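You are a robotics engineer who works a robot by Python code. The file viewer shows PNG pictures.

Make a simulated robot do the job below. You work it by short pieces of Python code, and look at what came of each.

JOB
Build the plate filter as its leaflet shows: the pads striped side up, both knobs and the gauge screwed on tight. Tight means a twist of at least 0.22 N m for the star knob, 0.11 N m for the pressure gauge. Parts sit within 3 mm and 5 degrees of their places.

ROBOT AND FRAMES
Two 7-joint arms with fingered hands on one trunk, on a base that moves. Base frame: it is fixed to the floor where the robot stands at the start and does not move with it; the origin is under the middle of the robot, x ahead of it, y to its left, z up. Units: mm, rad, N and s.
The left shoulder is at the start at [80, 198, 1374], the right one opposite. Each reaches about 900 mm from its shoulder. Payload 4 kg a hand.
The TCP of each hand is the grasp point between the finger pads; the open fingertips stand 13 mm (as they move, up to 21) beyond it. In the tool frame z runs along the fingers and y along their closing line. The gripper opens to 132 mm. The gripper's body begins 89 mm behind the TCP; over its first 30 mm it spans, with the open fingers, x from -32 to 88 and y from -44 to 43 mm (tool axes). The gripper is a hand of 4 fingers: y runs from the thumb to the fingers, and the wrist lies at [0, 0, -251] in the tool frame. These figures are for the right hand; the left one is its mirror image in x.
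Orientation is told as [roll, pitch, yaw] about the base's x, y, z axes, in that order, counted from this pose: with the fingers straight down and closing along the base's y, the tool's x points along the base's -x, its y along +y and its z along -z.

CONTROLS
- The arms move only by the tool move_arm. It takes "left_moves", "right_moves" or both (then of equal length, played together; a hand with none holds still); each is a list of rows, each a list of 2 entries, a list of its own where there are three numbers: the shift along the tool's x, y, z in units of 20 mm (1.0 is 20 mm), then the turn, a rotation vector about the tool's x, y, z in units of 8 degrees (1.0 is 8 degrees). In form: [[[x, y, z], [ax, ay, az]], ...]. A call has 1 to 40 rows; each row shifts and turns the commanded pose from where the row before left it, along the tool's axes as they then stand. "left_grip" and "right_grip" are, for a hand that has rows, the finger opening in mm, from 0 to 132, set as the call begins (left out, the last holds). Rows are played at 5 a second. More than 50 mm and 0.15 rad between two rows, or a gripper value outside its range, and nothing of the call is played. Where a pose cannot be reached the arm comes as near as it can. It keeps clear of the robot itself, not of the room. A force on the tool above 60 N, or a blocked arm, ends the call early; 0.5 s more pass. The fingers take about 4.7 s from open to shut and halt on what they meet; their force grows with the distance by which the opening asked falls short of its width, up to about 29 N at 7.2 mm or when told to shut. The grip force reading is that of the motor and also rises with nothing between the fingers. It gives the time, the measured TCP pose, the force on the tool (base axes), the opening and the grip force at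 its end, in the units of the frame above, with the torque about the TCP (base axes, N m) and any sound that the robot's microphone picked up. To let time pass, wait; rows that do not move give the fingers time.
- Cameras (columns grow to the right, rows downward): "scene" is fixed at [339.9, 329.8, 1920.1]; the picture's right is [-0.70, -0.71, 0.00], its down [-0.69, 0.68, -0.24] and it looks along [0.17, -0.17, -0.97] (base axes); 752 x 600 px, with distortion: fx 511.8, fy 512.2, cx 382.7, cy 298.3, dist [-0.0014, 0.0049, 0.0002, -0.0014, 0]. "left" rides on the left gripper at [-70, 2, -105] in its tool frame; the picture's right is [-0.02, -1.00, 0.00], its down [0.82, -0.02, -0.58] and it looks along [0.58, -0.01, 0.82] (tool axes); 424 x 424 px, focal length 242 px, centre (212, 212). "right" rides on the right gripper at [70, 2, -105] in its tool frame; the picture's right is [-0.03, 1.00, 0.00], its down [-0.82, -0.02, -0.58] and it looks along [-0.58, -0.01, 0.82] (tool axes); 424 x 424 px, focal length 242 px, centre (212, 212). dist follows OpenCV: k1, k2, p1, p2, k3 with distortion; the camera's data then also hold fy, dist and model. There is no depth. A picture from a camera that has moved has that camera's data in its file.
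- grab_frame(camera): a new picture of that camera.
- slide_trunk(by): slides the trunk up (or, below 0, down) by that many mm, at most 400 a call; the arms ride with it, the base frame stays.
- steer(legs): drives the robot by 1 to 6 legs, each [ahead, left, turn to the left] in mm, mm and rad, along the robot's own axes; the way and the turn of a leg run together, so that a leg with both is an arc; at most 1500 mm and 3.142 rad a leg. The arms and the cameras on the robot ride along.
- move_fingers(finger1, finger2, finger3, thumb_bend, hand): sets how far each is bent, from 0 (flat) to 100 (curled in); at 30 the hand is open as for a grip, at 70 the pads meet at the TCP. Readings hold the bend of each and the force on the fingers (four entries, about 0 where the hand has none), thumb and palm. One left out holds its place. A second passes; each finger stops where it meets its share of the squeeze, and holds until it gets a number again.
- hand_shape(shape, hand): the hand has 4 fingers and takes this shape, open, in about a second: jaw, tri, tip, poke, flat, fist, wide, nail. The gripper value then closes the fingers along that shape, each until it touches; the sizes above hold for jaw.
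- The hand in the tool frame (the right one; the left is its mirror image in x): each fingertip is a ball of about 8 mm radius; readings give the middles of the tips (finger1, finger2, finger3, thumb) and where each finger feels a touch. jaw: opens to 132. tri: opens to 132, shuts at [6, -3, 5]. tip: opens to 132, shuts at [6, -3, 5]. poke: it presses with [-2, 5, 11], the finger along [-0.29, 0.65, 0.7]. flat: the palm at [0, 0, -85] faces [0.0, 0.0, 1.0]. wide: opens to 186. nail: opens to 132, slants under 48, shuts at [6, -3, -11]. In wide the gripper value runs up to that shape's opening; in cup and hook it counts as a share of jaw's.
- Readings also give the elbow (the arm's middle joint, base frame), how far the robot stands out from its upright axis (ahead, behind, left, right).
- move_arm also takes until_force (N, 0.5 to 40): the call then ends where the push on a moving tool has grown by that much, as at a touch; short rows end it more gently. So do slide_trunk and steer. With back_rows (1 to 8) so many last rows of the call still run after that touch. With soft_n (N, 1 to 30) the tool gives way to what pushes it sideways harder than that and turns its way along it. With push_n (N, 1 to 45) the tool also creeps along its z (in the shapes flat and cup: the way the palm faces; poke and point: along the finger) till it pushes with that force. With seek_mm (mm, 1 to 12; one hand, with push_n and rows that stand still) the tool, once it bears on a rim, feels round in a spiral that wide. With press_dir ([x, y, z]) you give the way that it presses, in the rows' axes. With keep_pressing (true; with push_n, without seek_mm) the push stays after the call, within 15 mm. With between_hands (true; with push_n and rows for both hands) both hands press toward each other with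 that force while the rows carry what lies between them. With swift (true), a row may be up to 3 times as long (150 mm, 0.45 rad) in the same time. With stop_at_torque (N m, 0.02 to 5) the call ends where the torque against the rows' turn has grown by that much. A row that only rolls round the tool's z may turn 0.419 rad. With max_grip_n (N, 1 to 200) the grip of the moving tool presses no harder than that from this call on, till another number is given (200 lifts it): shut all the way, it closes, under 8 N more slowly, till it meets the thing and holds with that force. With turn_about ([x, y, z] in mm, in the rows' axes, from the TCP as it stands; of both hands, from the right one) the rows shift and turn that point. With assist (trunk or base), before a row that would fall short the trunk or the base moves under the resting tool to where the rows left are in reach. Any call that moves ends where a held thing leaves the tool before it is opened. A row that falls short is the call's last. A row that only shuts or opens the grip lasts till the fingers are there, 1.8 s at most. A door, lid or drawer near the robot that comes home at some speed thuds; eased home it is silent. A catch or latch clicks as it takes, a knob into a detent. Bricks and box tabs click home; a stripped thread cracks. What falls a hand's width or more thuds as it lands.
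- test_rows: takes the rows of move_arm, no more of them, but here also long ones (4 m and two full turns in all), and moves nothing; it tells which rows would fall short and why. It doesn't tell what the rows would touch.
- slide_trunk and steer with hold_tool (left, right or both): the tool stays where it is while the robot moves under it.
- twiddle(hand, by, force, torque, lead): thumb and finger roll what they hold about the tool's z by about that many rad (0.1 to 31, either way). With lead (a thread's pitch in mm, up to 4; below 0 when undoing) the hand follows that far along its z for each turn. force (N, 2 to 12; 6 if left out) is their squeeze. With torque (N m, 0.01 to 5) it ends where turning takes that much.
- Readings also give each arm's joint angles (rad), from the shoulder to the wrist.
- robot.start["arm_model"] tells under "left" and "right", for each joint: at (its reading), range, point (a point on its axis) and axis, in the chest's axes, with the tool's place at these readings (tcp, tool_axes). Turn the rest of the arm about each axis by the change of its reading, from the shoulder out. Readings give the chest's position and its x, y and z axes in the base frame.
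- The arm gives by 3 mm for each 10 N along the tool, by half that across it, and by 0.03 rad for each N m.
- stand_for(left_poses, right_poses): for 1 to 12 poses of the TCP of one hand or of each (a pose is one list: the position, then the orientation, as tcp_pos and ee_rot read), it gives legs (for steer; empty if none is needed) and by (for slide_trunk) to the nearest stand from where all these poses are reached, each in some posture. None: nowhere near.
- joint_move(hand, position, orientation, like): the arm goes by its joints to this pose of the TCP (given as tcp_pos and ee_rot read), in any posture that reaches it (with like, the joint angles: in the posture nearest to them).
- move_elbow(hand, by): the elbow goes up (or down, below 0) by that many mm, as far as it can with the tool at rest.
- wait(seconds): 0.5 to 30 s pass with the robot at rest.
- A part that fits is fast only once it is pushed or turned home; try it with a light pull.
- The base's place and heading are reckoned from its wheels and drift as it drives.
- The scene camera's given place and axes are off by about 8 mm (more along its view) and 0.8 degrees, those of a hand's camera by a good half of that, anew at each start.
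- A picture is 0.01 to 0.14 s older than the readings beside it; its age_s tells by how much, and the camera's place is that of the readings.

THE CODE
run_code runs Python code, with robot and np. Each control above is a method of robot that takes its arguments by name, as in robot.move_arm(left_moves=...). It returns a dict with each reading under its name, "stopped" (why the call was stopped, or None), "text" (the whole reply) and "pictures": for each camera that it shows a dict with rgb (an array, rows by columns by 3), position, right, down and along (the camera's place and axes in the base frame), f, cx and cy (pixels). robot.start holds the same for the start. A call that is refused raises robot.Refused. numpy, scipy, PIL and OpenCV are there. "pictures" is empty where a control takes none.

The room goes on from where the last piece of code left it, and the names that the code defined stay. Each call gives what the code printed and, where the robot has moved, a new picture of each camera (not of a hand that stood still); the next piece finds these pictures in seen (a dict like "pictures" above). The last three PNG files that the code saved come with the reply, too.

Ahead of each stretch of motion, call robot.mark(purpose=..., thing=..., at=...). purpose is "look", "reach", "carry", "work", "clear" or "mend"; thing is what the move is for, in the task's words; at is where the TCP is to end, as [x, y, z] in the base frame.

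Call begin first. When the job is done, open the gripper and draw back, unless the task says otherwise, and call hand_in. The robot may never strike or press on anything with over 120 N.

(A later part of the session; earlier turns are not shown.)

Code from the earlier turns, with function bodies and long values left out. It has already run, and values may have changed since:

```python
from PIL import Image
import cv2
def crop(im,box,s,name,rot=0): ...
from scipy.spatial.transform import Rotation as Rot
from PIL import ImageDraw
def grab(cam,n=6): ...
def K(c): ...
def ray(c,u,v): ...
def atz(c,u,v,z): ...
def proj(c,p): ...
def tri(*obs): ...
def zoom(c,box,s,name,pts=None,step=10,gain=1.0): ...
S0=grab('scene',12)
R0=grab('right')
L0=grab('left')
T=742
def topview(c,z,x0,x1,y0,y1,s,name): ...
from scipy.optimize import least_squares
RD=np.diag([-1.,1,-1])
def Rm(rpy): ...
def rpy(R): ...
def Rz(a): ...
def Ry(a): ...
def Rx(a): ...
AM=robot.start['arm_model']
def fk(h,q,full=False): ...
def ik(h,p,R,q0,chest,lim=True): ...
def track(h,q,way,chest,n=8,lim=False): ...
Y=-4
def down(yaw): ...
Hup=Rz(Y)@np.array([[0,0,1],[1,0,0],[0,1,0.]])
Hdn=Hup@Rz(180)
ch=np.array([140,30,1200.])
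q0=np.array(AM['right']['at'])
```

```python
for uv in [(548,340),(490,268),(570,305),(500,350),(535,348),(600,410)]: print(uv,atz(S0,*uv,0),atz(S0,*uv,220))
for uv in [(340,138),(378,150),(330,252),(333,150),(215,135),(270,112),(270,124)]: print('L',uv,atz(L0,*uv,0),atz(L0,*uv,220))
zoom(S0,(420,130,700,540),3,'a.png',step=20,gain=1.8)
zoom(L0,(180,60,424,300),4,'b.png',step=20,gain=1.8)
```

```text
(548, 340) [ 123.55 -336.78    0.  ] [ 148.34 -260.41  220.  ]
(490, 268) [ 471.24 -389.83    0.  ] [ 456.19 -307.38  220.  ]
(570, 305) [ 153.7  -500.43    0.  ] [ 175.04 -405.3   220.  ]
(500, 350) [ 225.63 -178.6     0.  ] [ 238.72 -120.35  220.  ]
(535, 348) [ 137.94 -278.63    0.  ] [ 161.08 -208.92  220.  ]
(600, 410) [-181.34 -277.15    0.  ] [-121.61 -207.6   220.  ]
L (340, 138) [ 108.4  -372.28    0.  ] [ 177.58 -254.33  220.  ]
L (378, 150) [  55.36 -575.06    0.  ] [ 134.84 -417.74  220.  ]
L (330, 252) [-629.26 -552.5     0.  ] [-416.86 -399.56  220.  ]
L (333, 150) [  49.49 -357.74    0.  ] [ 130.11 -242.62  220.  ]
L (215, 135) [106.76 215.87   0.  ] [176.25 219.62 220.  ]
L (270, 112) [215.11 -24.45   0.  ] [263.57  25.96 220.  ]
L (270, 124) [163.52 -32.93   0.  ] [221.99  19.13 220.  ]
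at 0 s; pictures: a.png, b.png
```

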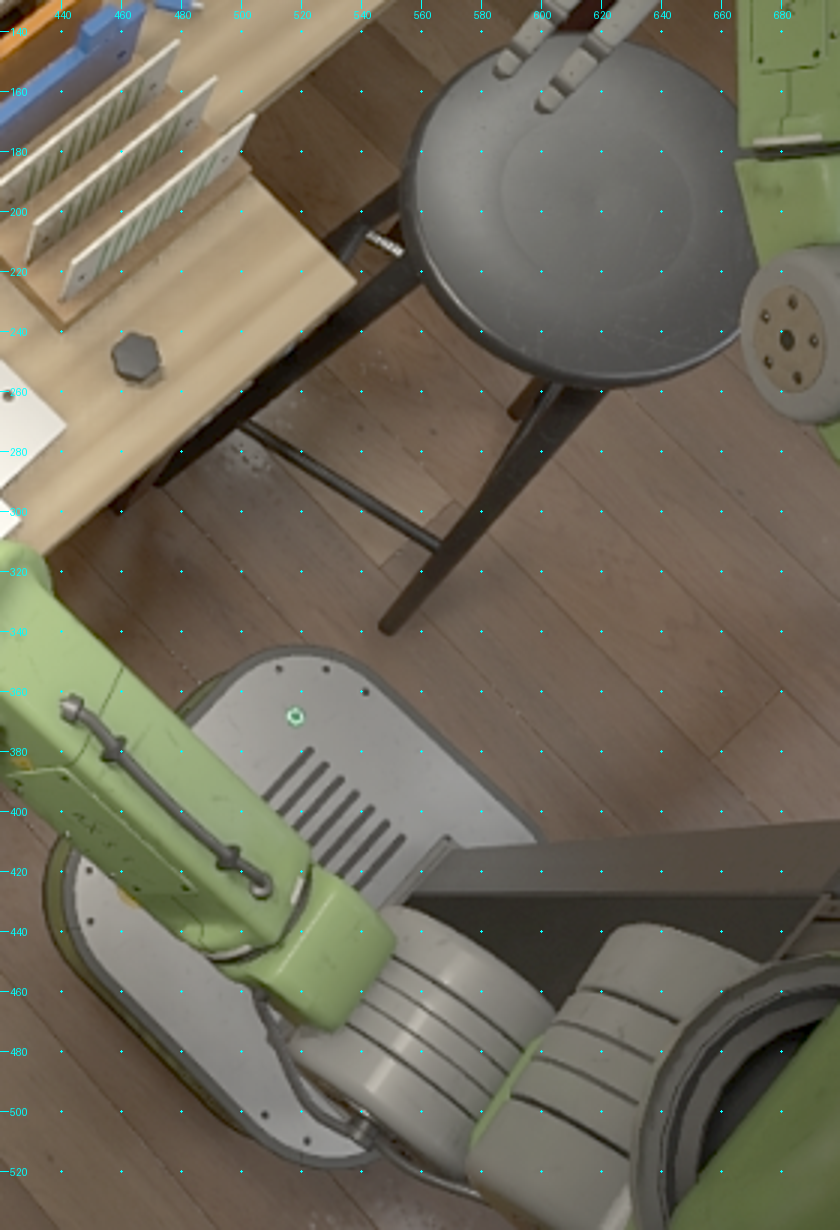

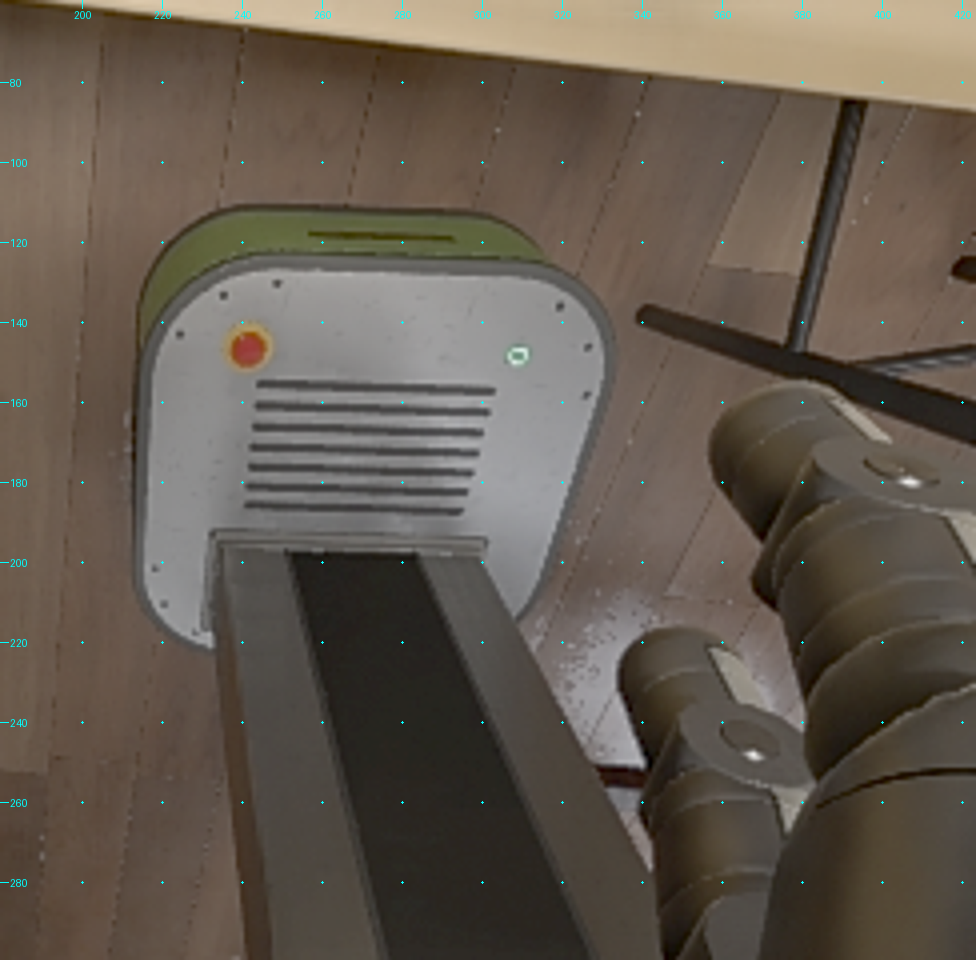

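```python
robot.mark(purpose='reach',thing='first pad',at=[544,-378,931])
r=robot.steer(legs=[[140,50,0]]);print(r['text'])
R1=grab('right');L1=grab('left')
r=robot.slide_trunk(by=-75);print(r['text'])
R2=grab('right');L2=grab('left');S2=grab('scene')
print({a:b for a,b in S2.items() if a!='rgb'})
g=robot.grab_frame(camera='right');print(g.keys(),g['text'])
```

```text
time_s: 2.1
left_tcp_pos: [543.3, 283.9, 1027.7]
left_ee_rot: [0.002, 0.001, 0.0]
left_wrist_force: [0.7, -0.7, 0.5]
left_torque: [-0.01, 0.0, 0.04]
left_finger_gap: 132.1
left_finger_force: 0.0
left_shape: jaw
left_bend: [30.0, 30.0, 30.0, 30.0]
left_finger forces: [0.0, 0.0, 0.1, 0.1, 0.0, 0.0]
left_fingertips: [[-17.7, 73.7, 4.9], [17.6, 74.0, 5.1], [18.2, -74.1, 5.0], [-17.7, -73.9, 5.8]]
left_joint angles: [0.113, -0.817, 1.662, 1.194, 1.215, -2.777, 2.674]
left_elbow: [251.5, 250.6, 1170.7]
right_tcp_pos: [548.6, -377.5, 1006.0]
right_ee_rot: [0.0, 0.002, 0.0]
right_wrist_force: [0.4, 0.3, -0.4]
right_torque: [0.03, 0.02, 0.01]
right_finger_gap: 131.7
right_finger_force: 0.0
right_shape: jaw
right_bend: [30.0, 30.0, 30.0, 30.0]
right_finger forces: [0.1, 0.1, 0.0, 0.1, 0.0, 0.0]
right_fingertips: [[17.9, 72.9, 4.6], [-18.0, 73.7, 5.2], [-17.7, -74.6, 5.3], [17.5, -74.5, 5.2]]
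right_joint angles: [0.62, -0.325, 1.318, 1.042, 1.93, 2.77, -0.262]
right_elbow: [310.8, -208.0, 1154.3]
trunk travel left (down, up): [-783.0, 57.0]
robot x, y, heading: [144.6, 50.0, 0.001]
stands out: [491.0, 275.0, 317.0, 510.0]
chest position: [148.4, 49.5, 1373.6]
chest axes: [[1.0, -0.0008, -0.0022], [0.0008, 1.0, 0.0], [0.0022, 0.0, 1.0]]
time_s: 3.6
left_tcp_pos: [541.3, 283.6, 952.2]
left_ee_rot: [0.004, -0.001, 0.0]
left_wrist_force: [0.6, -0.2, 0.4]
left_torque: [0.01, 0.0, -0.01]
left_finger_gap: 132.1
left_finger_force: 0.1
left_shape: jaw
left_bend: [30.0, 30.0, 30.0, 30.0]
left_finger forces: [0.0, 0.0, 0.1, 0.1, 0.1, 0.0]
left_fingertips: [[-17.7, 73.7, 4.9], [17.6, 74.0, 5.1], [18.2, -74.1, 5.0], [-17.7, -73.9, 5.8]]
left_joint angles: [0.112, -0.801, 1.632, 1.211, 1.229, -2.791, 2.688]
left_elbow: [251.7, 252.0, 1099.0]
right_tcp_pos: [547.3, -377.0, 931.0]
right_ee_rot: [0.0, 0.002, -0.002]
right_wrist_force: [-0.4, -0.7, 0.0]
right_torque: [0.03, -0.03, -0.02]
right_finger_gap: 131.7
right_finger_force: 0.0
right_shape: jaw
right_bend: [30.0, 30.0, 30.0, 30.0]
right_finger forces: [0.0, 0.1, 0.0, 0.1, 0.1, 0.0]
right_fingertips: [[17.9, 72.9, 4.6], [-18.0, 73.7, 5.2], [-17.7, -74.6, 5.3], [17.5, -74.5, 5.2]]
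right_joint angles: [0.62, -0.314, 1.285, 1.066, 1.92, 2.782, -0.271]
right_elbow: [311.8, -209.1, 1078.7]
trunk travel left (down, up): [-708.0, 132.0]
robot x, y, heading: [144.4, 49.9, -0.001]
stands out: [490.0, 275.0, 316.0, 511.0]
chest position: [146.2, 50.0, 1300.3]
chest axes: [[1.0, -0.0009, -0.0012], [0.0009, 1.0, 0.0005], [0.0012, -0.0005, 1.0]]
{'position': array([ 339.9,  329.8, 1920.1]), 'right': array([-0.7 , -0.71,  0.  ]), 'down': array([-0.69,  0.68, -0.24]), 'along': array([ 0.17, -0.17, -0.97]), 'f': 511.8, 'cx': 382.7, 'cy': 298.3, 'fy': 512.2, 'dist': array([-0.,  0.,  0., -0.,  0.]), 'model': 'radial', 'age_s': 0.107}
dict_keys(['stopped', 'text', 'taken', 'pictures']) taken
at 4 s; pictures: scene, right, left
```

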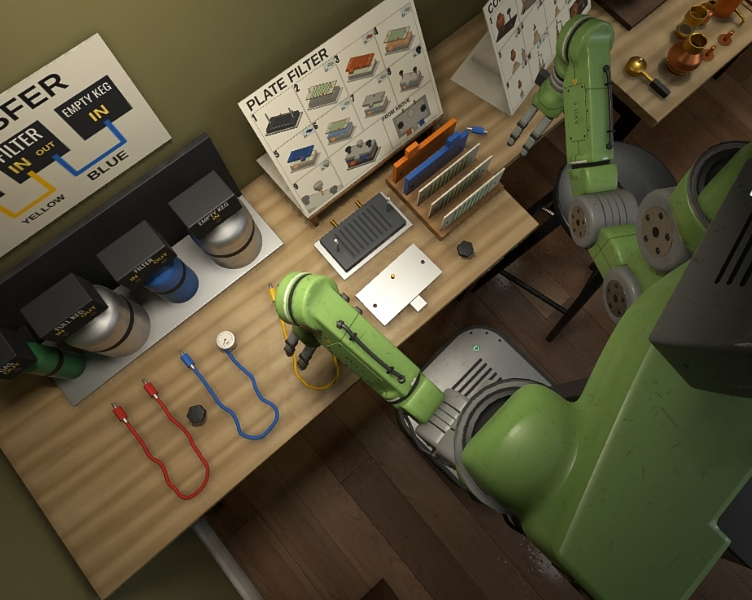

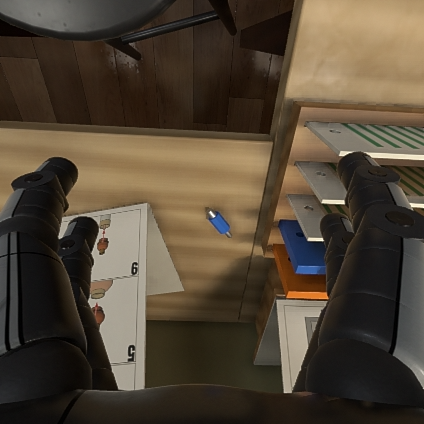

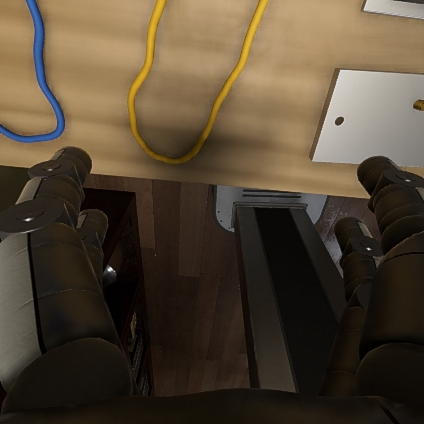

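```python
ST=r
def pose(h): return np.array(ST[h+'_tcp_pos'],float),Rm(ST[h+'_ee_rot'])
def show(h):
    r=ST
    print('t',r['time_s'],'stopped:',r['stopped'])
    print(h,'pos',r[h+'_tcp_pos'],'rot',list(r[h+'_ee_rot']),'F',r[h+'_wrist_force'],'T',r[h+'_torque'],'gap',r[h+'_finger_gap'],'gf',r[h+'_finger_force'],r[h+'_finger forces'])
    print(' q',r[h+'_joint angles'],'elbow',r[h+'_elbow'],'chest',r['chest position'],'tips',np.array(r[h+'_fingertips']).tolist())
    for l in r['text'].split('\n'):
        k=l.split(':')[0]
        if k not in robot.start and not k.startswith('left' if h=='right' else 'right'): print('  >',l)
def plan(h,way,step=30,ang=0.13,rnd=25,n=None,start=None):
    p0,R0_=start or pose(h)
    Ps=[p0];Rs=[R0_];u=[0]
    for w in way:
        p=np.array(w[0],float);R=w[1] if w[1] is not None else Rs[-1]
        st=w[2] if len(w)>2 else step
        u.append(u[-1]+max(np.linalg.norm(p-Ps[-1])/st,Rot.from_matrix(R@Rs[-1].T).magnitude()/ang,1e-3));Ps.append(p);Rs.append(R)
    from scipy.spatial.transform import Slerp
    Ps=np.array(Ps);sl=Slerp(u,Rot.from_matrix(np.array(Rs)))
    N=n or int(np.ceil(u[-1]));out=[]
    for s in np.linspace(0,u[-1],N+1):
        w=min(0.7,s,u[-1]-s) if rnd else 0
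        ss=np.clip(s+w*np.linspace(-1,1,7),0,u[-1])
        out.append((np.array([np.interp(ss,u,Ps[:,k]).mean() for k in range(3)]),sl(ss).mean().as_matrix()))
    return out
def torows(out):
    return [[(Ra.T@(pb-pa)/20).tolist(),(Rot.from_matrix(Ra.T@Rb).as_rotvec(degrees=True)/8).tolist()] for (pa,Ra),(pb,Rb) in zip(out[:-1],out[1:])]
Z=[[0,0,0],[0,0,0]]
def go(h,way,grip=None,step=30,ang=0.13,hold=0,pre=0,test=False,quiet=False,start=None,**kw):
    global ST
    rows=[Z]*pre+(torows(plan(h,way,step,ang,start=start)) if way else [])+[Z]*hold
    if test:
        print(len(rows),robot.test_rows(**{h+'_moves':rows})['text']);return
    a={h+'_moves':rows}
    if grip is not None: a[h+'_grip']=grip
    ST=robot.move_arm(**a,**kw)
    if not quiet: show(h)
w=[((552,-265,915),down(86))]
go('right',w,test=True)
robot.mark(purpose='reach',thing='first pad',at=[560,-180,830])
go('right',w,grip=90)
R3=grab('right');S3=grab('scene')
zoom(R3,(0,0,424,424),3,'a.png',step=20,gain=1.3)
```

```text
12 every row is in reach
right fingertips at the last pose, as now bent (base frame): [[477.0, -278.0, 911.0], [480.0, -242.0, 911.0], [627.0, -252.0, 911.0], [625.0, -288.0, 911.0]]
t 6.4 stopped: None
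right pos [552.8, -262.4, 915.7] rot [0.0, 0.001, 1.505] F [0.2, 0.0, -0.2] T [-0.04, 0.04, 0.01] gap 90.9 gf 0.1 [0.1, 0.0, 0.1, 0.0, 0.0, 0.1]
 q [0.339, -0.649, 1.52, 1.089, 2.105, 2.564, -1.309] elbow [272.4, -163.4, 1088.6] chest [145.4, 50.2, 1299.4] tips [[18.0, 52.7, 4.7], [-18.6, 52.1, 5.1], [-18.4, -52.9, 5.1], [18.5, -53.7, 6.1]]
  > right joints allow a turn about the tool's z of: [4.538, -1.745]
at 6 s; pictures: scene, right, a.png
```

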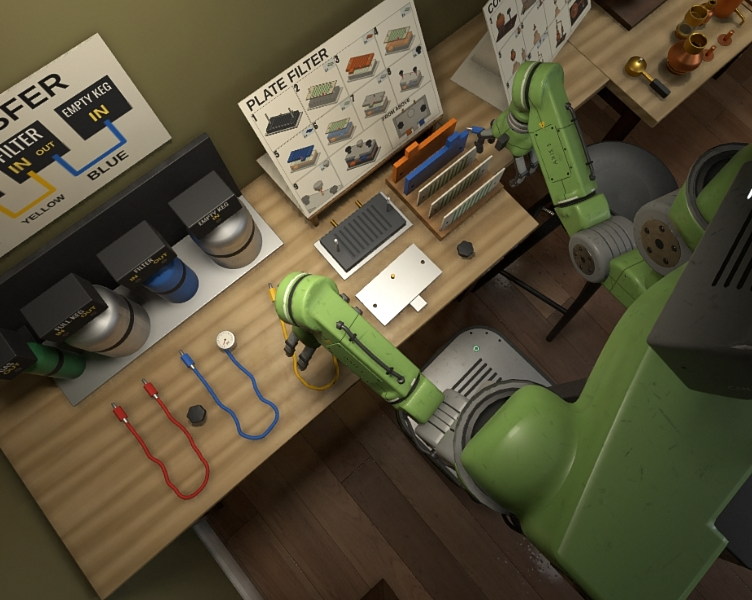

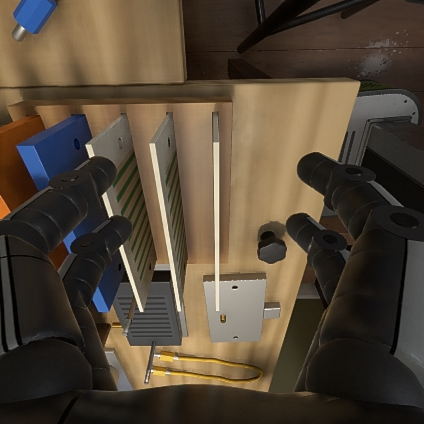

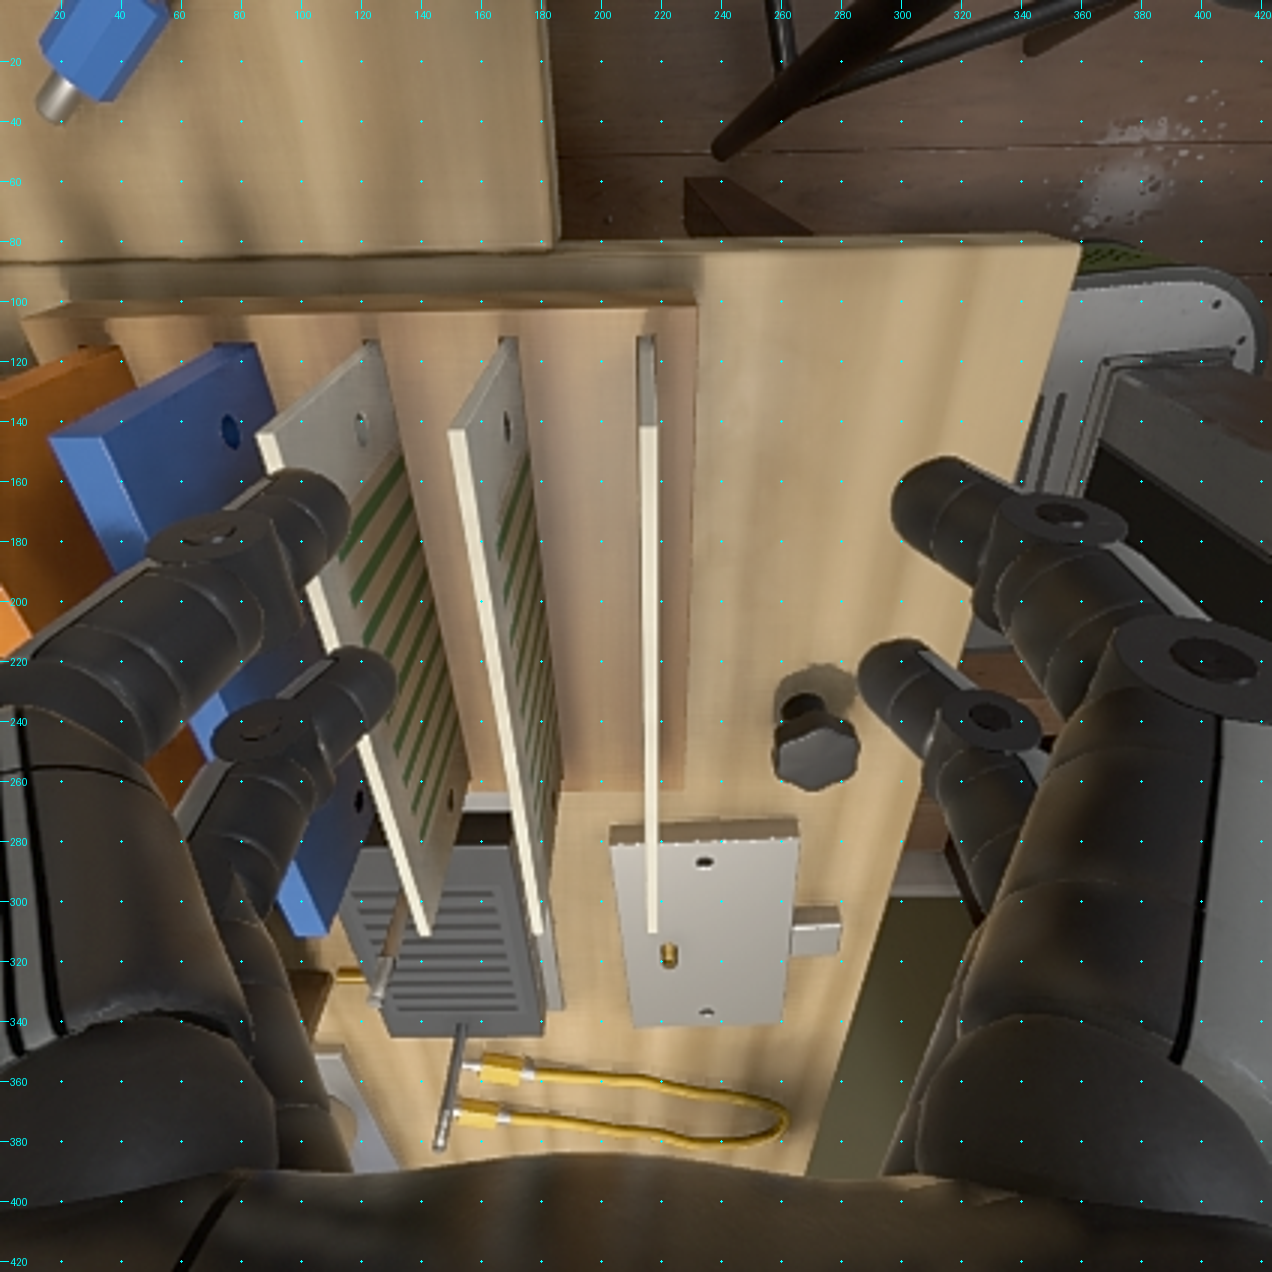

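```python
zoom(R3,(85,225,295,395),7,'a.png',gain=1.3)
zoom(R3,(5,95,245,165),6,'b.png',gain=1.3)
zoom(R2,(265,90,424,310),6,'c.png',gain=1.3)
```

```text
at 6 s; pictures: a.png, b.png, c.png
```

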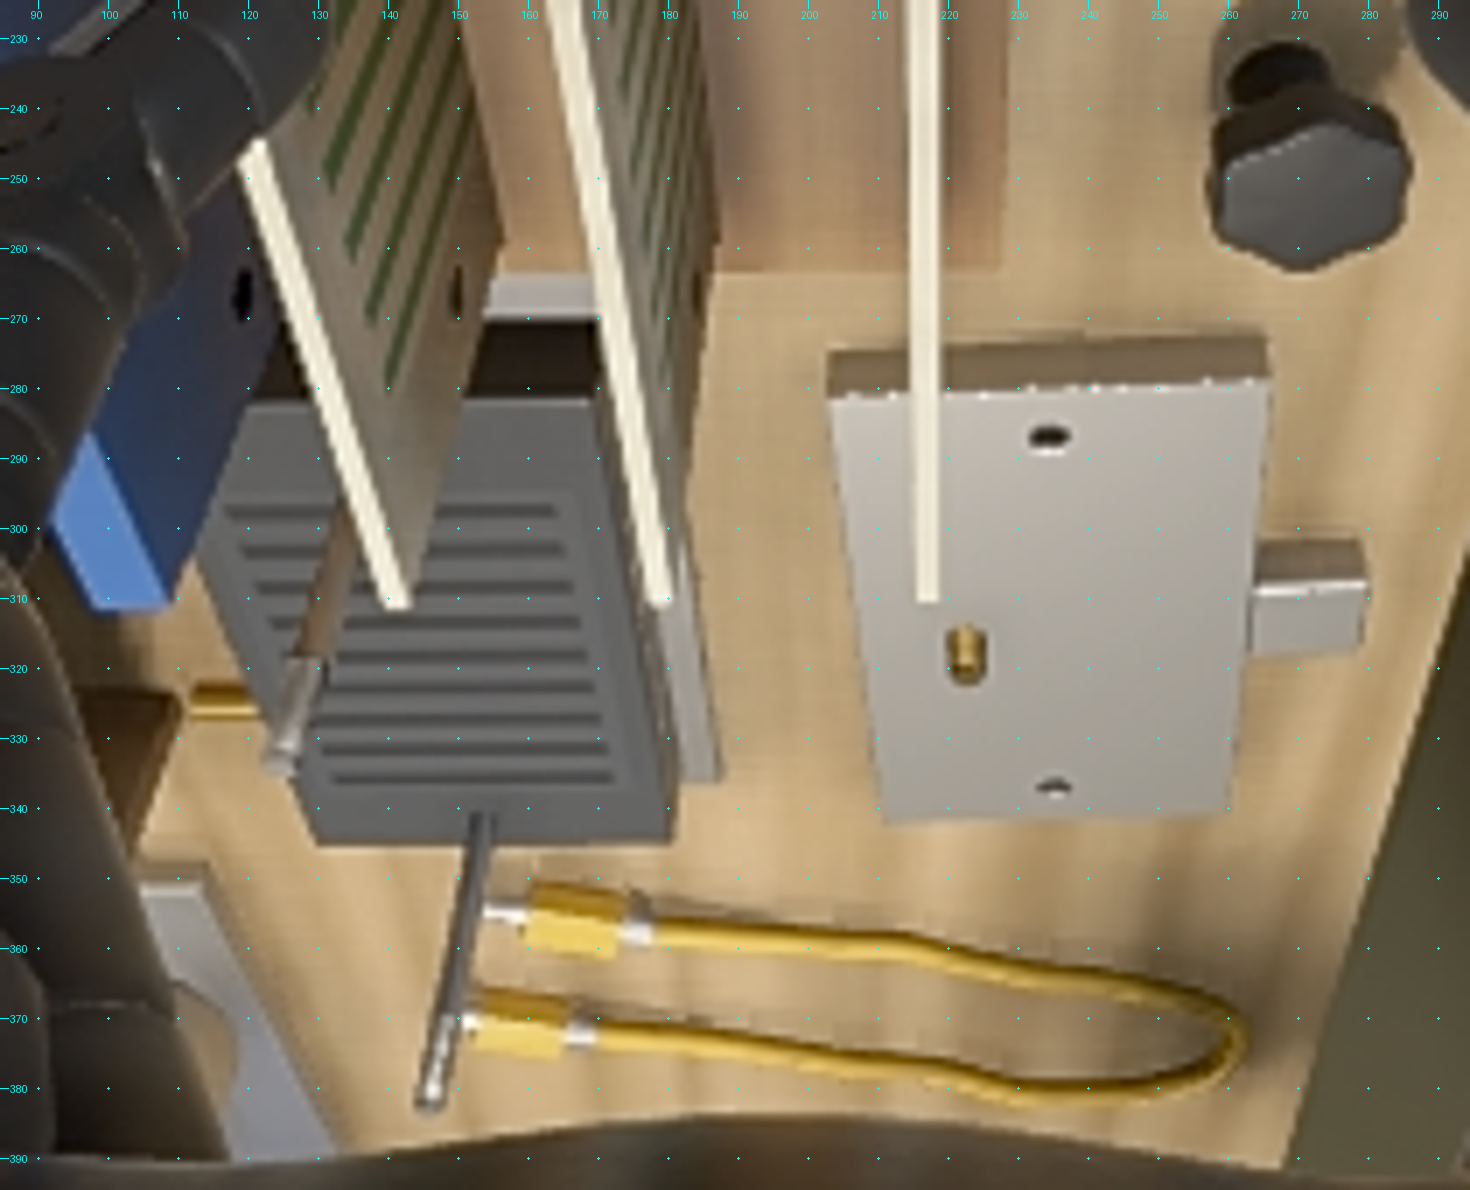

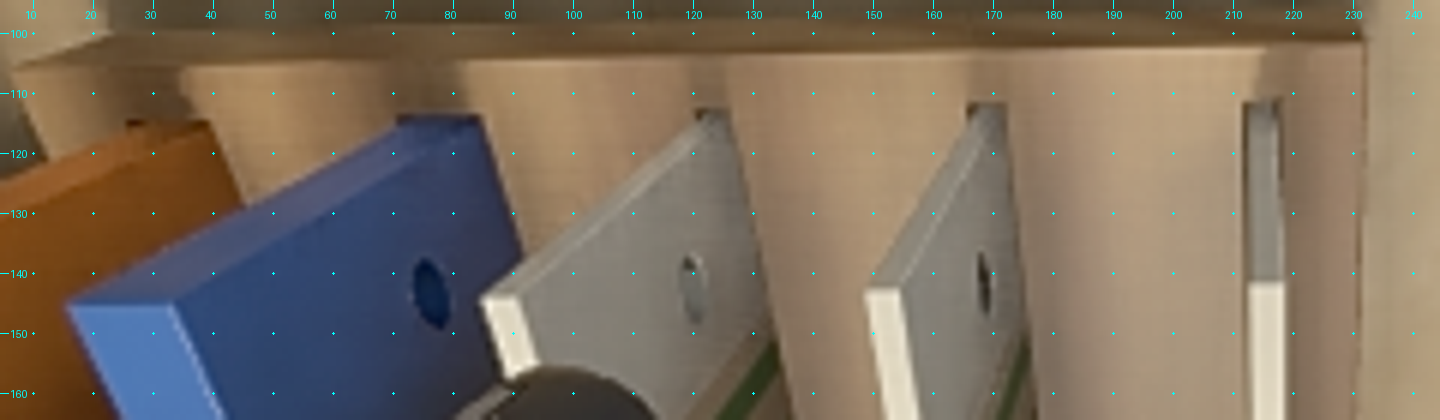

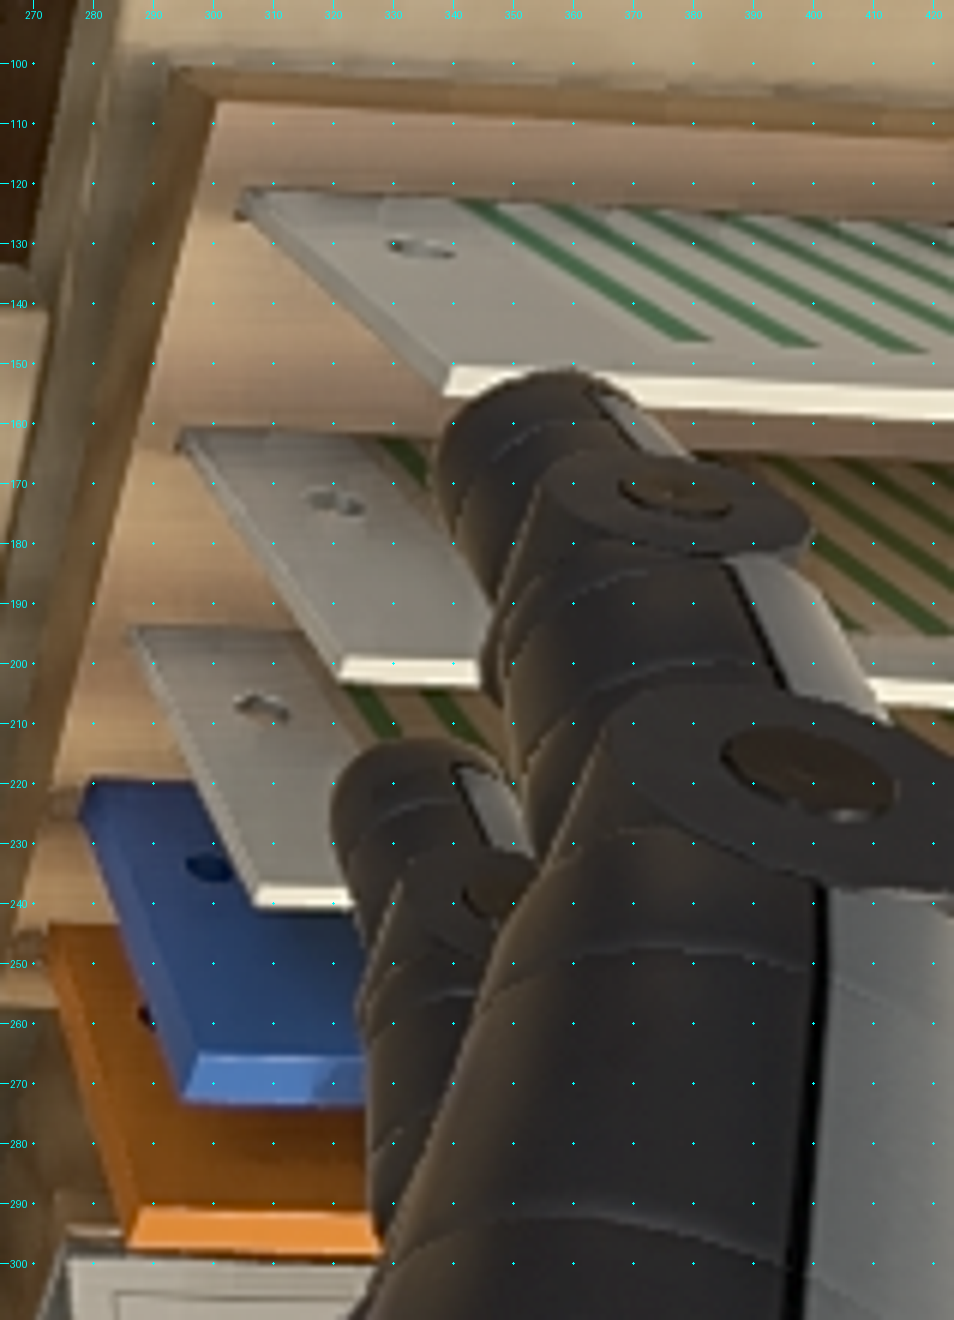

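```python
zoom(L2,(295,0,424,175),6,'a.png',gain=1.1)
zoom(L1,(270,0,424,175),6,'b.png',gain=1.1)
zoom(S3,(345,235,450,335),10,'c.png')
```

```text
at 6 s; pictures: a.png, b.png, c.png
```

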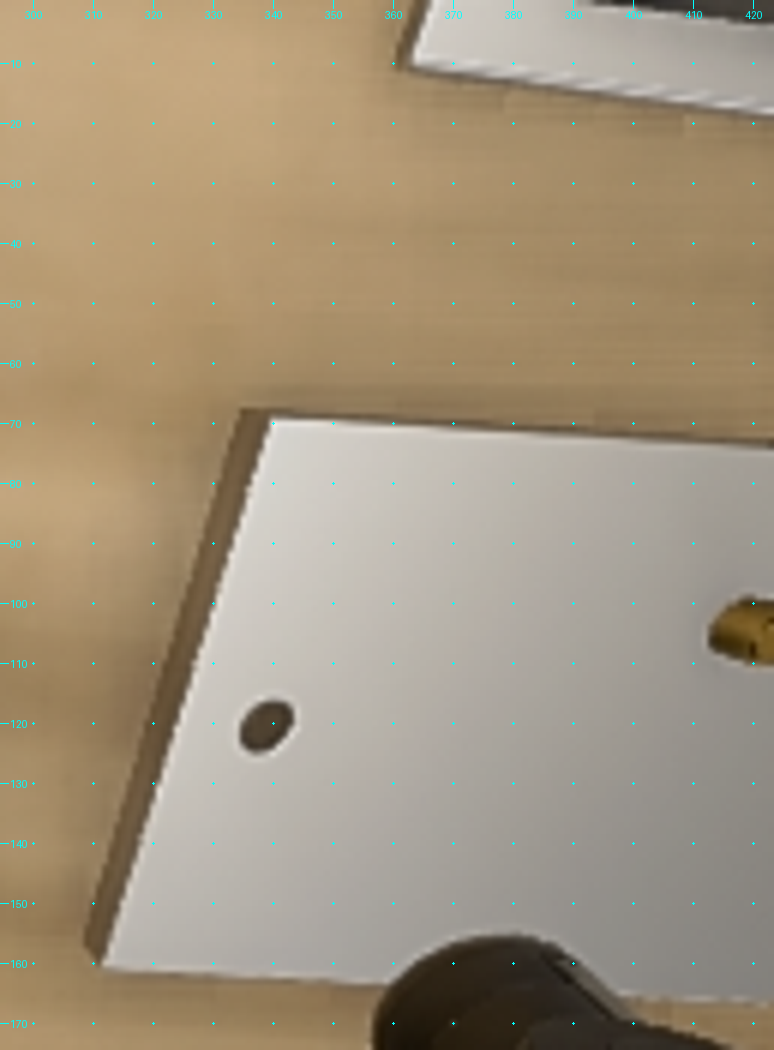

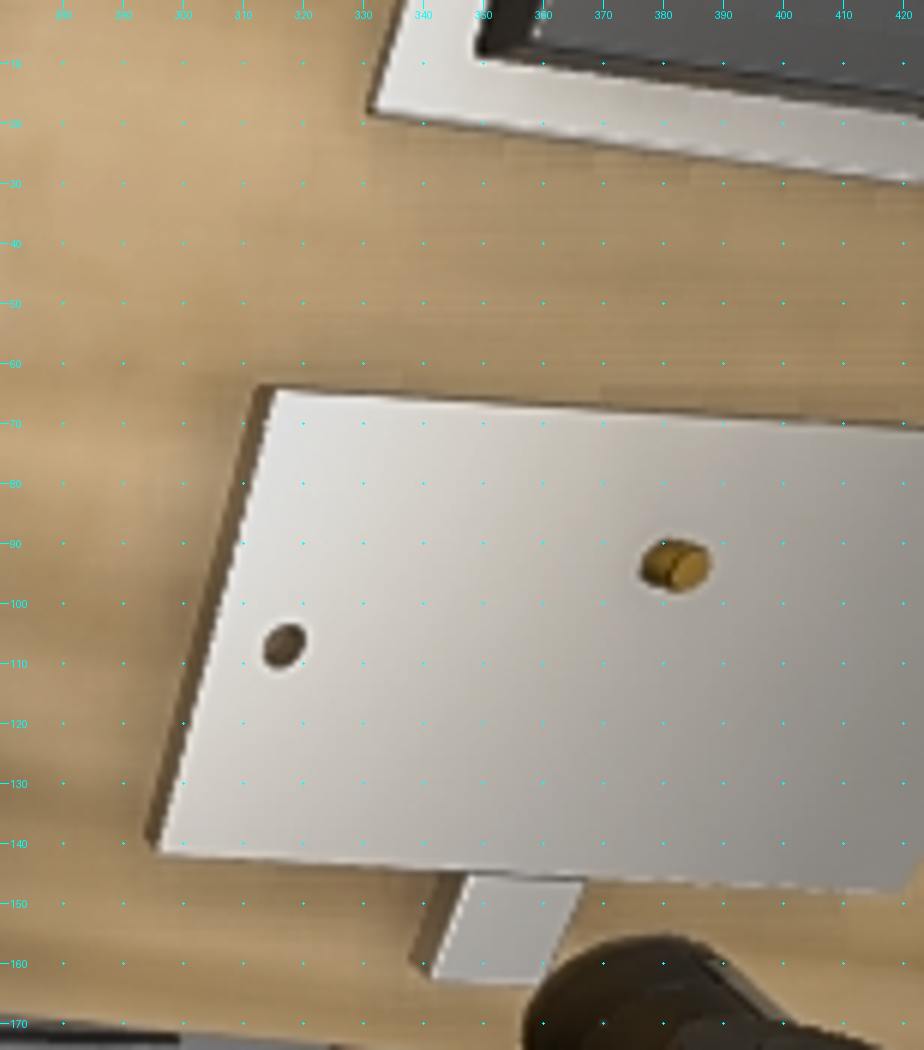

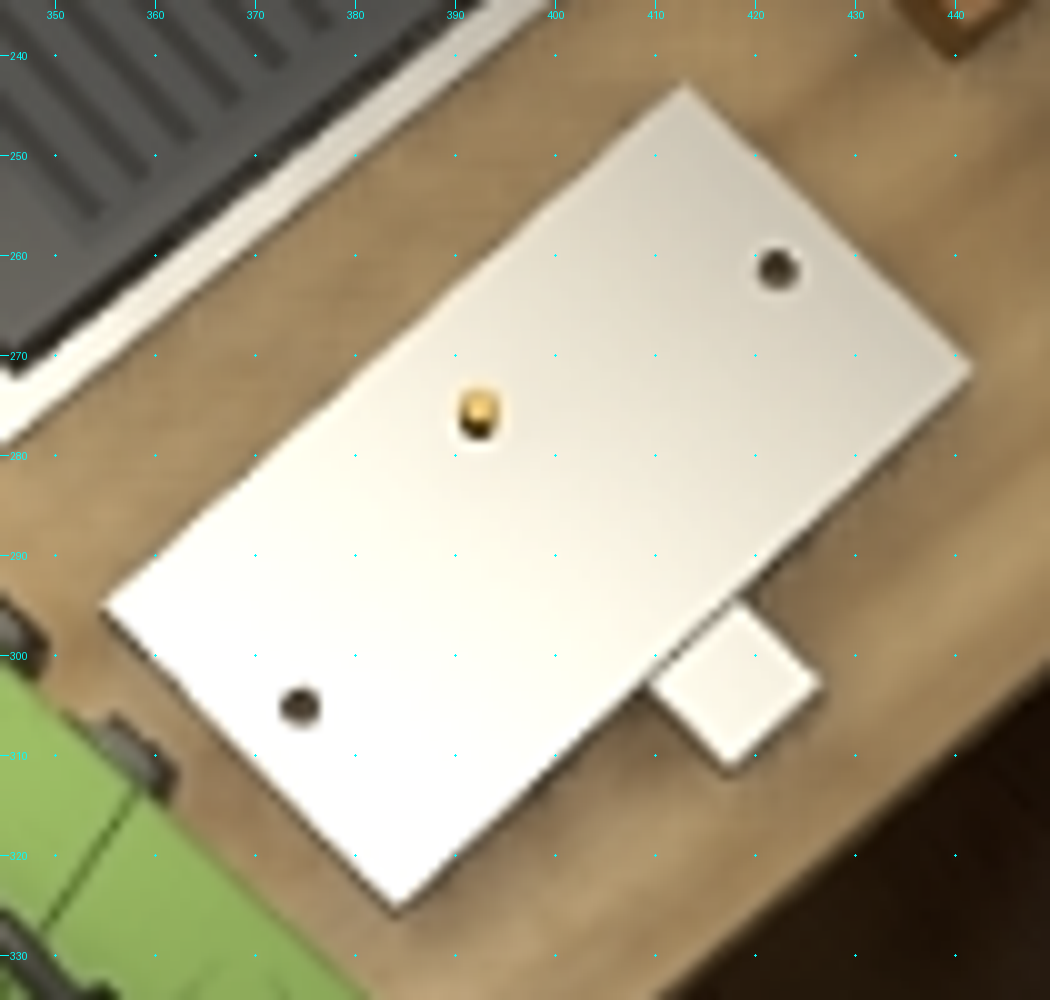

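```python
V={'S':('scene',S0),'R0':('right',R0),'R2':('right',R2),'R3':('right',R3),'L1':('left',L1),'L2':('left',L2),'L0':('left',L0)}
PR=dict(T=(742,30),L=(95,5),W=(50,5),H=(78,5),bx=(700,30),by=(45,30),ba=(-4,3),bz=(766,30),rz=(840,40),cx=(546,30),cy=(74,30),ca=(-1,3),ct=(14,5),sx=(22,5),sh=(12,6),
 kx=(560,30),ky=(-178,30),ka=(-4,3),kp=(42,2),kz=(850,30),pt=(4,.5),qt=(12,2),ex=(414,30),ey=(-283,30),tl=(107,5),tw=(60,5),tt=(3,3))
for i in range(5): PR['du%d'%i]=(0,.7);PR['dv%d'%i]=(0,.4)
def base(p,u,v,z): return Rz(p['ba'])@[u,v,0]+[p['bx'],p['by'],z]
def cov(p,u,v,z): return Rz(p['ca'])@[u,v,0]+[p['cx'],p['cy'],p['T']+z]
def rack(p,i,face,v,dz): # face -1: toward the robot
    t=p['pt'] if i<3 else p['qt']
    return Rz(p['ka'])@[i*p['kp']+p['du%d'%i]+face*t/2,v+p['dv%d'%i],0]+[p['kx'],p['ky'],p['kz']+dz]
cc=lambda a,b:(lambda p:cov(p,a*p['W'],b*p['L'],p['ct']))
cb=lambda a,b:(lambda p:cov(p,a*p['W'],b*p['L'],0))
chh=lambda b:(lambda p:cov(p,0,b*p['H'],p['ct']))
stud=lambda p:cov(p,p['sx'],0,p['ct']+p['sh'])
bc=lambda a,b:(lambda p:base(p,a*p['W'],b*p['L'],p['bz']))
tc=lambda a,b:(lambda p:base(p,a*p['tw'],b*p['tl'],p['T']+p['tt']))
rb=lambda b:(lambda p:base(p,0,b*p['H'],p['bz']))
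rt=lambda b:(lambda p:base(p,0,b*p['H'],p['rz']))
pc=lambda i,f,b:(lambda p:rack(p,i,f,b*p['L'],0))
ph=lambda i,b:(lambda p:rack(p,i,-1,b*p['H'],-p['W']))
ec=lambda p:np.array([p['ex'],p['ey'],p['T']])
OB=[('S',cc(1,1),354.6,295),('S',cc(1,-1),413,243),('S',cc(-1,-1),441.8,271.2),('S',cc(-1,1),384.2,325.3),('S',chh(1),374.5,305),('S',chh(-1),422.2,261.4),('S',stud,392.4,275.1),
('S',bc(1,1),319.3,239.5),('S',bc(-1,1),345.6,269.6),('S',bc(-1,-1),405.6,220.6),('S',bc(1,-1),378.8,191.8),('S',rb(1),337.5,249.8),('S',rb(-1),387.3,210),('S',rt(1),335.1,239.6),('S',rt(-1),388,198),
('S',tc(1,1),313,243.8),('S',tc(-1,1),344,279.7),('S',tc(-1,-1),412.5,223.8),('S',tc(1,-1),380.3,190.6),('S',ec,538.5,223.3),
('S',pc(0,0,1),443.5,217),('S',pc(0,0,-1),504.3,167.6),('S',pc(1,0,1),431,204),('S',pc(1,0,-1),491.5,155.3),('S',pc(2,0,1),418.5,191),('S',pc(2,0,-1),479,143),('S',pc(3,0,1),406.2,178.2),('S',pc(3,0,-1),466.8,130.5),('S',pc(4,0,1),394.3,165.5),('S',pc(4,0,-1),454.8,118.5),
('S',ph(0,-1),494.5,182.5),('S',ph(1,-1),482.5,170.3),('S',ph(2,-1),470.7,158.5),('S',ph(3,-1),460,147.7),('S',ph(0,1),446.9,221.8),('S',ph(1,1),434.8,209.2),('S',ph(2,1),423,196.5),('S',ph(3,1),412,185.7),('S',ph(4,1),400.6,173.3),
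('R3',cc(1,-1),202.7,281.4),('R3',cc(-1,-1),266.2,278.8),('R3',cc(-1,1),259.8,340.6),('R3',cc(1,1),210.7,342.2),('R3',chh(-1),234.4,286.9),('R3',chh(1),235,337),('R3',cb(1,-1),202.9,274.7),('R3',cb(-1,-1),265.2,272.3),('R3',stud,222.6,320.7),
('R3',bc(1,1),129.8,345.3),('R3',bc(-1,1),180.6,345),('R3',rb(1),153.4,341.2),('R3',rt(1),145.7,382.3),('R3',rt(-1),124.1,333.8),('R3',tc(-1,1),187.3,336.2),('R3',ec,359.8,80.8),
('R3',pc(0,0,-1),215.6,141.6),('R3',pc(1,0,-1),151.5,142.5),('R3',pc(2,0,-1),87.5,143.6),('R3',pc(3,-1,-1),33,144.8),('R3',pc(3,1,-1),15.3,145),('R3',pc(0,0,1),217,310.5),('R3',pc(1,0,1),179.1,311),('R3',pc(2,0,1),141.6,311.4),('R3',pc(3,-1,1),108.8,311.8),('R3',pc(3,1,1),98,312),
('R3',ph(1,-1),168.6,141.8),('R3',ph(2,-1),120.2,142.7),('R3',ph(3,-1),76.3,143.4),('R3',ph(2,1),149.9,266.2),('R3',ph(3,1),119.1,266.6),
('R2',pc(0,0,-1),338.8,152.7),('R2',pc(1,0,-1),321.2,200.8),('R2',pc(2,0,-1),307,238.7),('R2',pc(3,-1,-1),297.6,265),('R2',pc(3,1,-1),294.5,273.2),('R2',pc(4,-1,-1),288,290.6),('R2',pc(4,1,-1),285.5,297.4),('R2',ph(0,-1),334.6,131),('R2',ph(1,-1),320.2,173.3),('R2',ph(2,-1),308.2,207.8),('R2',ph(3,-1),299.3,234),
('L2',cc(1,1),339.6,69),('L2',cc(-1,1),311.5,160.6),('L2',cb(1,1),334.6,67.5),('L2',cb(-1,1),308.2,156),('L2',chh(1),338.9,120.4),('L2',tc(-1,1),363,10.5),
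('L1',cc(1,1),315.5,64.5),('L1',cc(-1,1),295.9,141.6),('L1',cc(-1,-1),419.6,148.2),('L1',chh(1),316.8,107),('L1',stud,384.4,94.2),('L1',tc(-1,1),331.8,18),('L1',cb(1,1),312.3,63.5),('L1',bc(-1,1),357.5,7),
]
def corr(c,d,e=None):
    c=dict(c);M=np.array([c['right'],c['down'],c['along']],float).T
    U,_,Vt=np.linalg.svd(M);M=U@Vt
    if e is not None: d=d+e
    c['position']=np.array(c['position'])+M@d[:3];M=M@Rot.from_rotvec(d[3:]/1000).as_matrix()
    c['right'],c['down'],c['along']=M.T;return c
EXTRA=[]
def BA(verbose=True):
    global PP,CAL,VE
    ks=list(PR);vs=sorted({o[0] for o in OB}-{'S'});n=len(ks)
    x0=np.r_[[PR[k][0] for k in ks],np.zeros(18+6*len(vs))]
    sg=np.r_[[PR[k][1] for k in ks],[6,6,10,10,10,10],[3,3,4,6,6,6]*2,[.5,.5,.5,1.5,1.5,1.5]*len(vs)]
    def un(x):
        return dict(zip(ks,x)),dict(scene=x[n:n+6],right=x[n+6:n+12],left=x[n+12:n+18]),{v:x[n+18+6*i:n+24+6*i] for i,v in enumerate(vs)}
    def f(x):
        p,cal,ve=un(x);C={v:corr(V[v][1],cal[V[v][0]],ve.get(v)) for v in vs+['S']}
        r=[(proj(C[o[0]],o[1](p))-o[2:4])/(o[4] if len(o)>4 else .35) for o in OB]
        return np.concatenate(r+[e(p,cal) for e in EXTRA]+[(x-x0)/sg])
    s=least_squares(f,x0,x_scale=sg);PP,CAL,VE=un(s.x)
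    sd=np.sqrt(np.diag(np.linalg.inv(s.jac.T@s.jac)))
    res=s.fun[:2*len(OB)].reshape(-1,2)*.35
    print('rms',res.std(),[(i,OB[i][0],OB[i][2:4],res[i]) for i in range(len(OB)) if np.abs(res[i]).max()>.8])
    print(', '.join('%s %.1f(%.1f)'%(k,PP[k],sd[i]) for i,k in enumerate(ks)));print(CAL)
    if verbose: print(sd[n:n+18],VE)
BA()
def cam(c,name): return corr(c,CAL[name])
def tipcirc(c,h,rad=8,st=None):
    st=st or ST;p,R=np.array(st[h+'_tcp_pos']),Rm(st[h+'_ee_rot']);out=[]
    for t in st[h+'_fingertips']:
        q=p+R@t;d=q-c['position'];d/=np.linalg.norm(d);a=np.cross(d,c['down']);a/=np.linalg.norm(a);b=np.cross(d,a)
        out+=[q+rad*(a*np.cos(t)+b*np.sin(t)) for t in np.linspace(0,6.283,16,endpoint=False)]
    return proj(c,out)
ST3=ST
zoom(R3,(60,140,360,260),5,'a.png',pts=tipcirc(cam(R3,'right'),'right'),gain=1.5)
```

```text
rms 0.18235764108433083 []
T 760.8(2.9), L 94.3(0.4), W 49.4(0.2), H 77.5(0.3), bx 689.3(1.6), by 36.9(1.7), ba -3.9(0.2), bz 789.7(2.9), rz 857.7(2.7), cx 539.6(1.4), cy 65.9(1.6), ca -1.5(0.2), ct 13.3(0.4), sx 22.1(0.4), sh 11.1(0.5), kx 554.1(0.9), ky -187.4(0.8), ka -4.1(0.2), kp 41.7(0.3), kz 866.1(2.7), pt 3.8(0.3), qt 11.8(0.2), ex 407.9(0.9), ey -291.3(0.7), tl 108.3(0.5), tw 58.9(0.4), tt 3.9(0.7), du0 0.0(0.6), dv0 -0.0(0.2), du1 -0.0(0.4), dv1 -0.0(0.2), du2 -0.1(0.3), dv2 -0.1(0.2), du3 0.0(0.4), dv3 0.1(0.2), du4 -0.0(0.6), dv4 -0.0(0.3)
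{'scene': array([-1.46,  1.11, -9.1 ,  6.56, 10.33,  3.33]), 'right': array([ 1.96, -2.49, -1.  , -2.99,  3.04, -3.41]), 'left': array([-0.07, -1.42, -0.87, -2.49, -6.57, -6.45])}
[3.79 3.75 4.97 2.99 2.88 3.32 0.73 1.57 2.11 1.7  2.66 3.08 2.5  2.19 2.51 4.35 3.64 3.77] {'L1': array([-0.43, -0.15,  0.33, -0.06, -1.85, -0.88]), 'L2': array([ 0.43,  0.11, -0.34, -0.09,  1.44,  0.47]), 'R2': array([ 0.04,  0.09, -0.15, -0.48,  0.54, -0.8 ]), 'R3': array([ 0.01, -0.16,  0.14,  0.29, -0.35,  0.59])}
at 6 s; pictures: a.png
```

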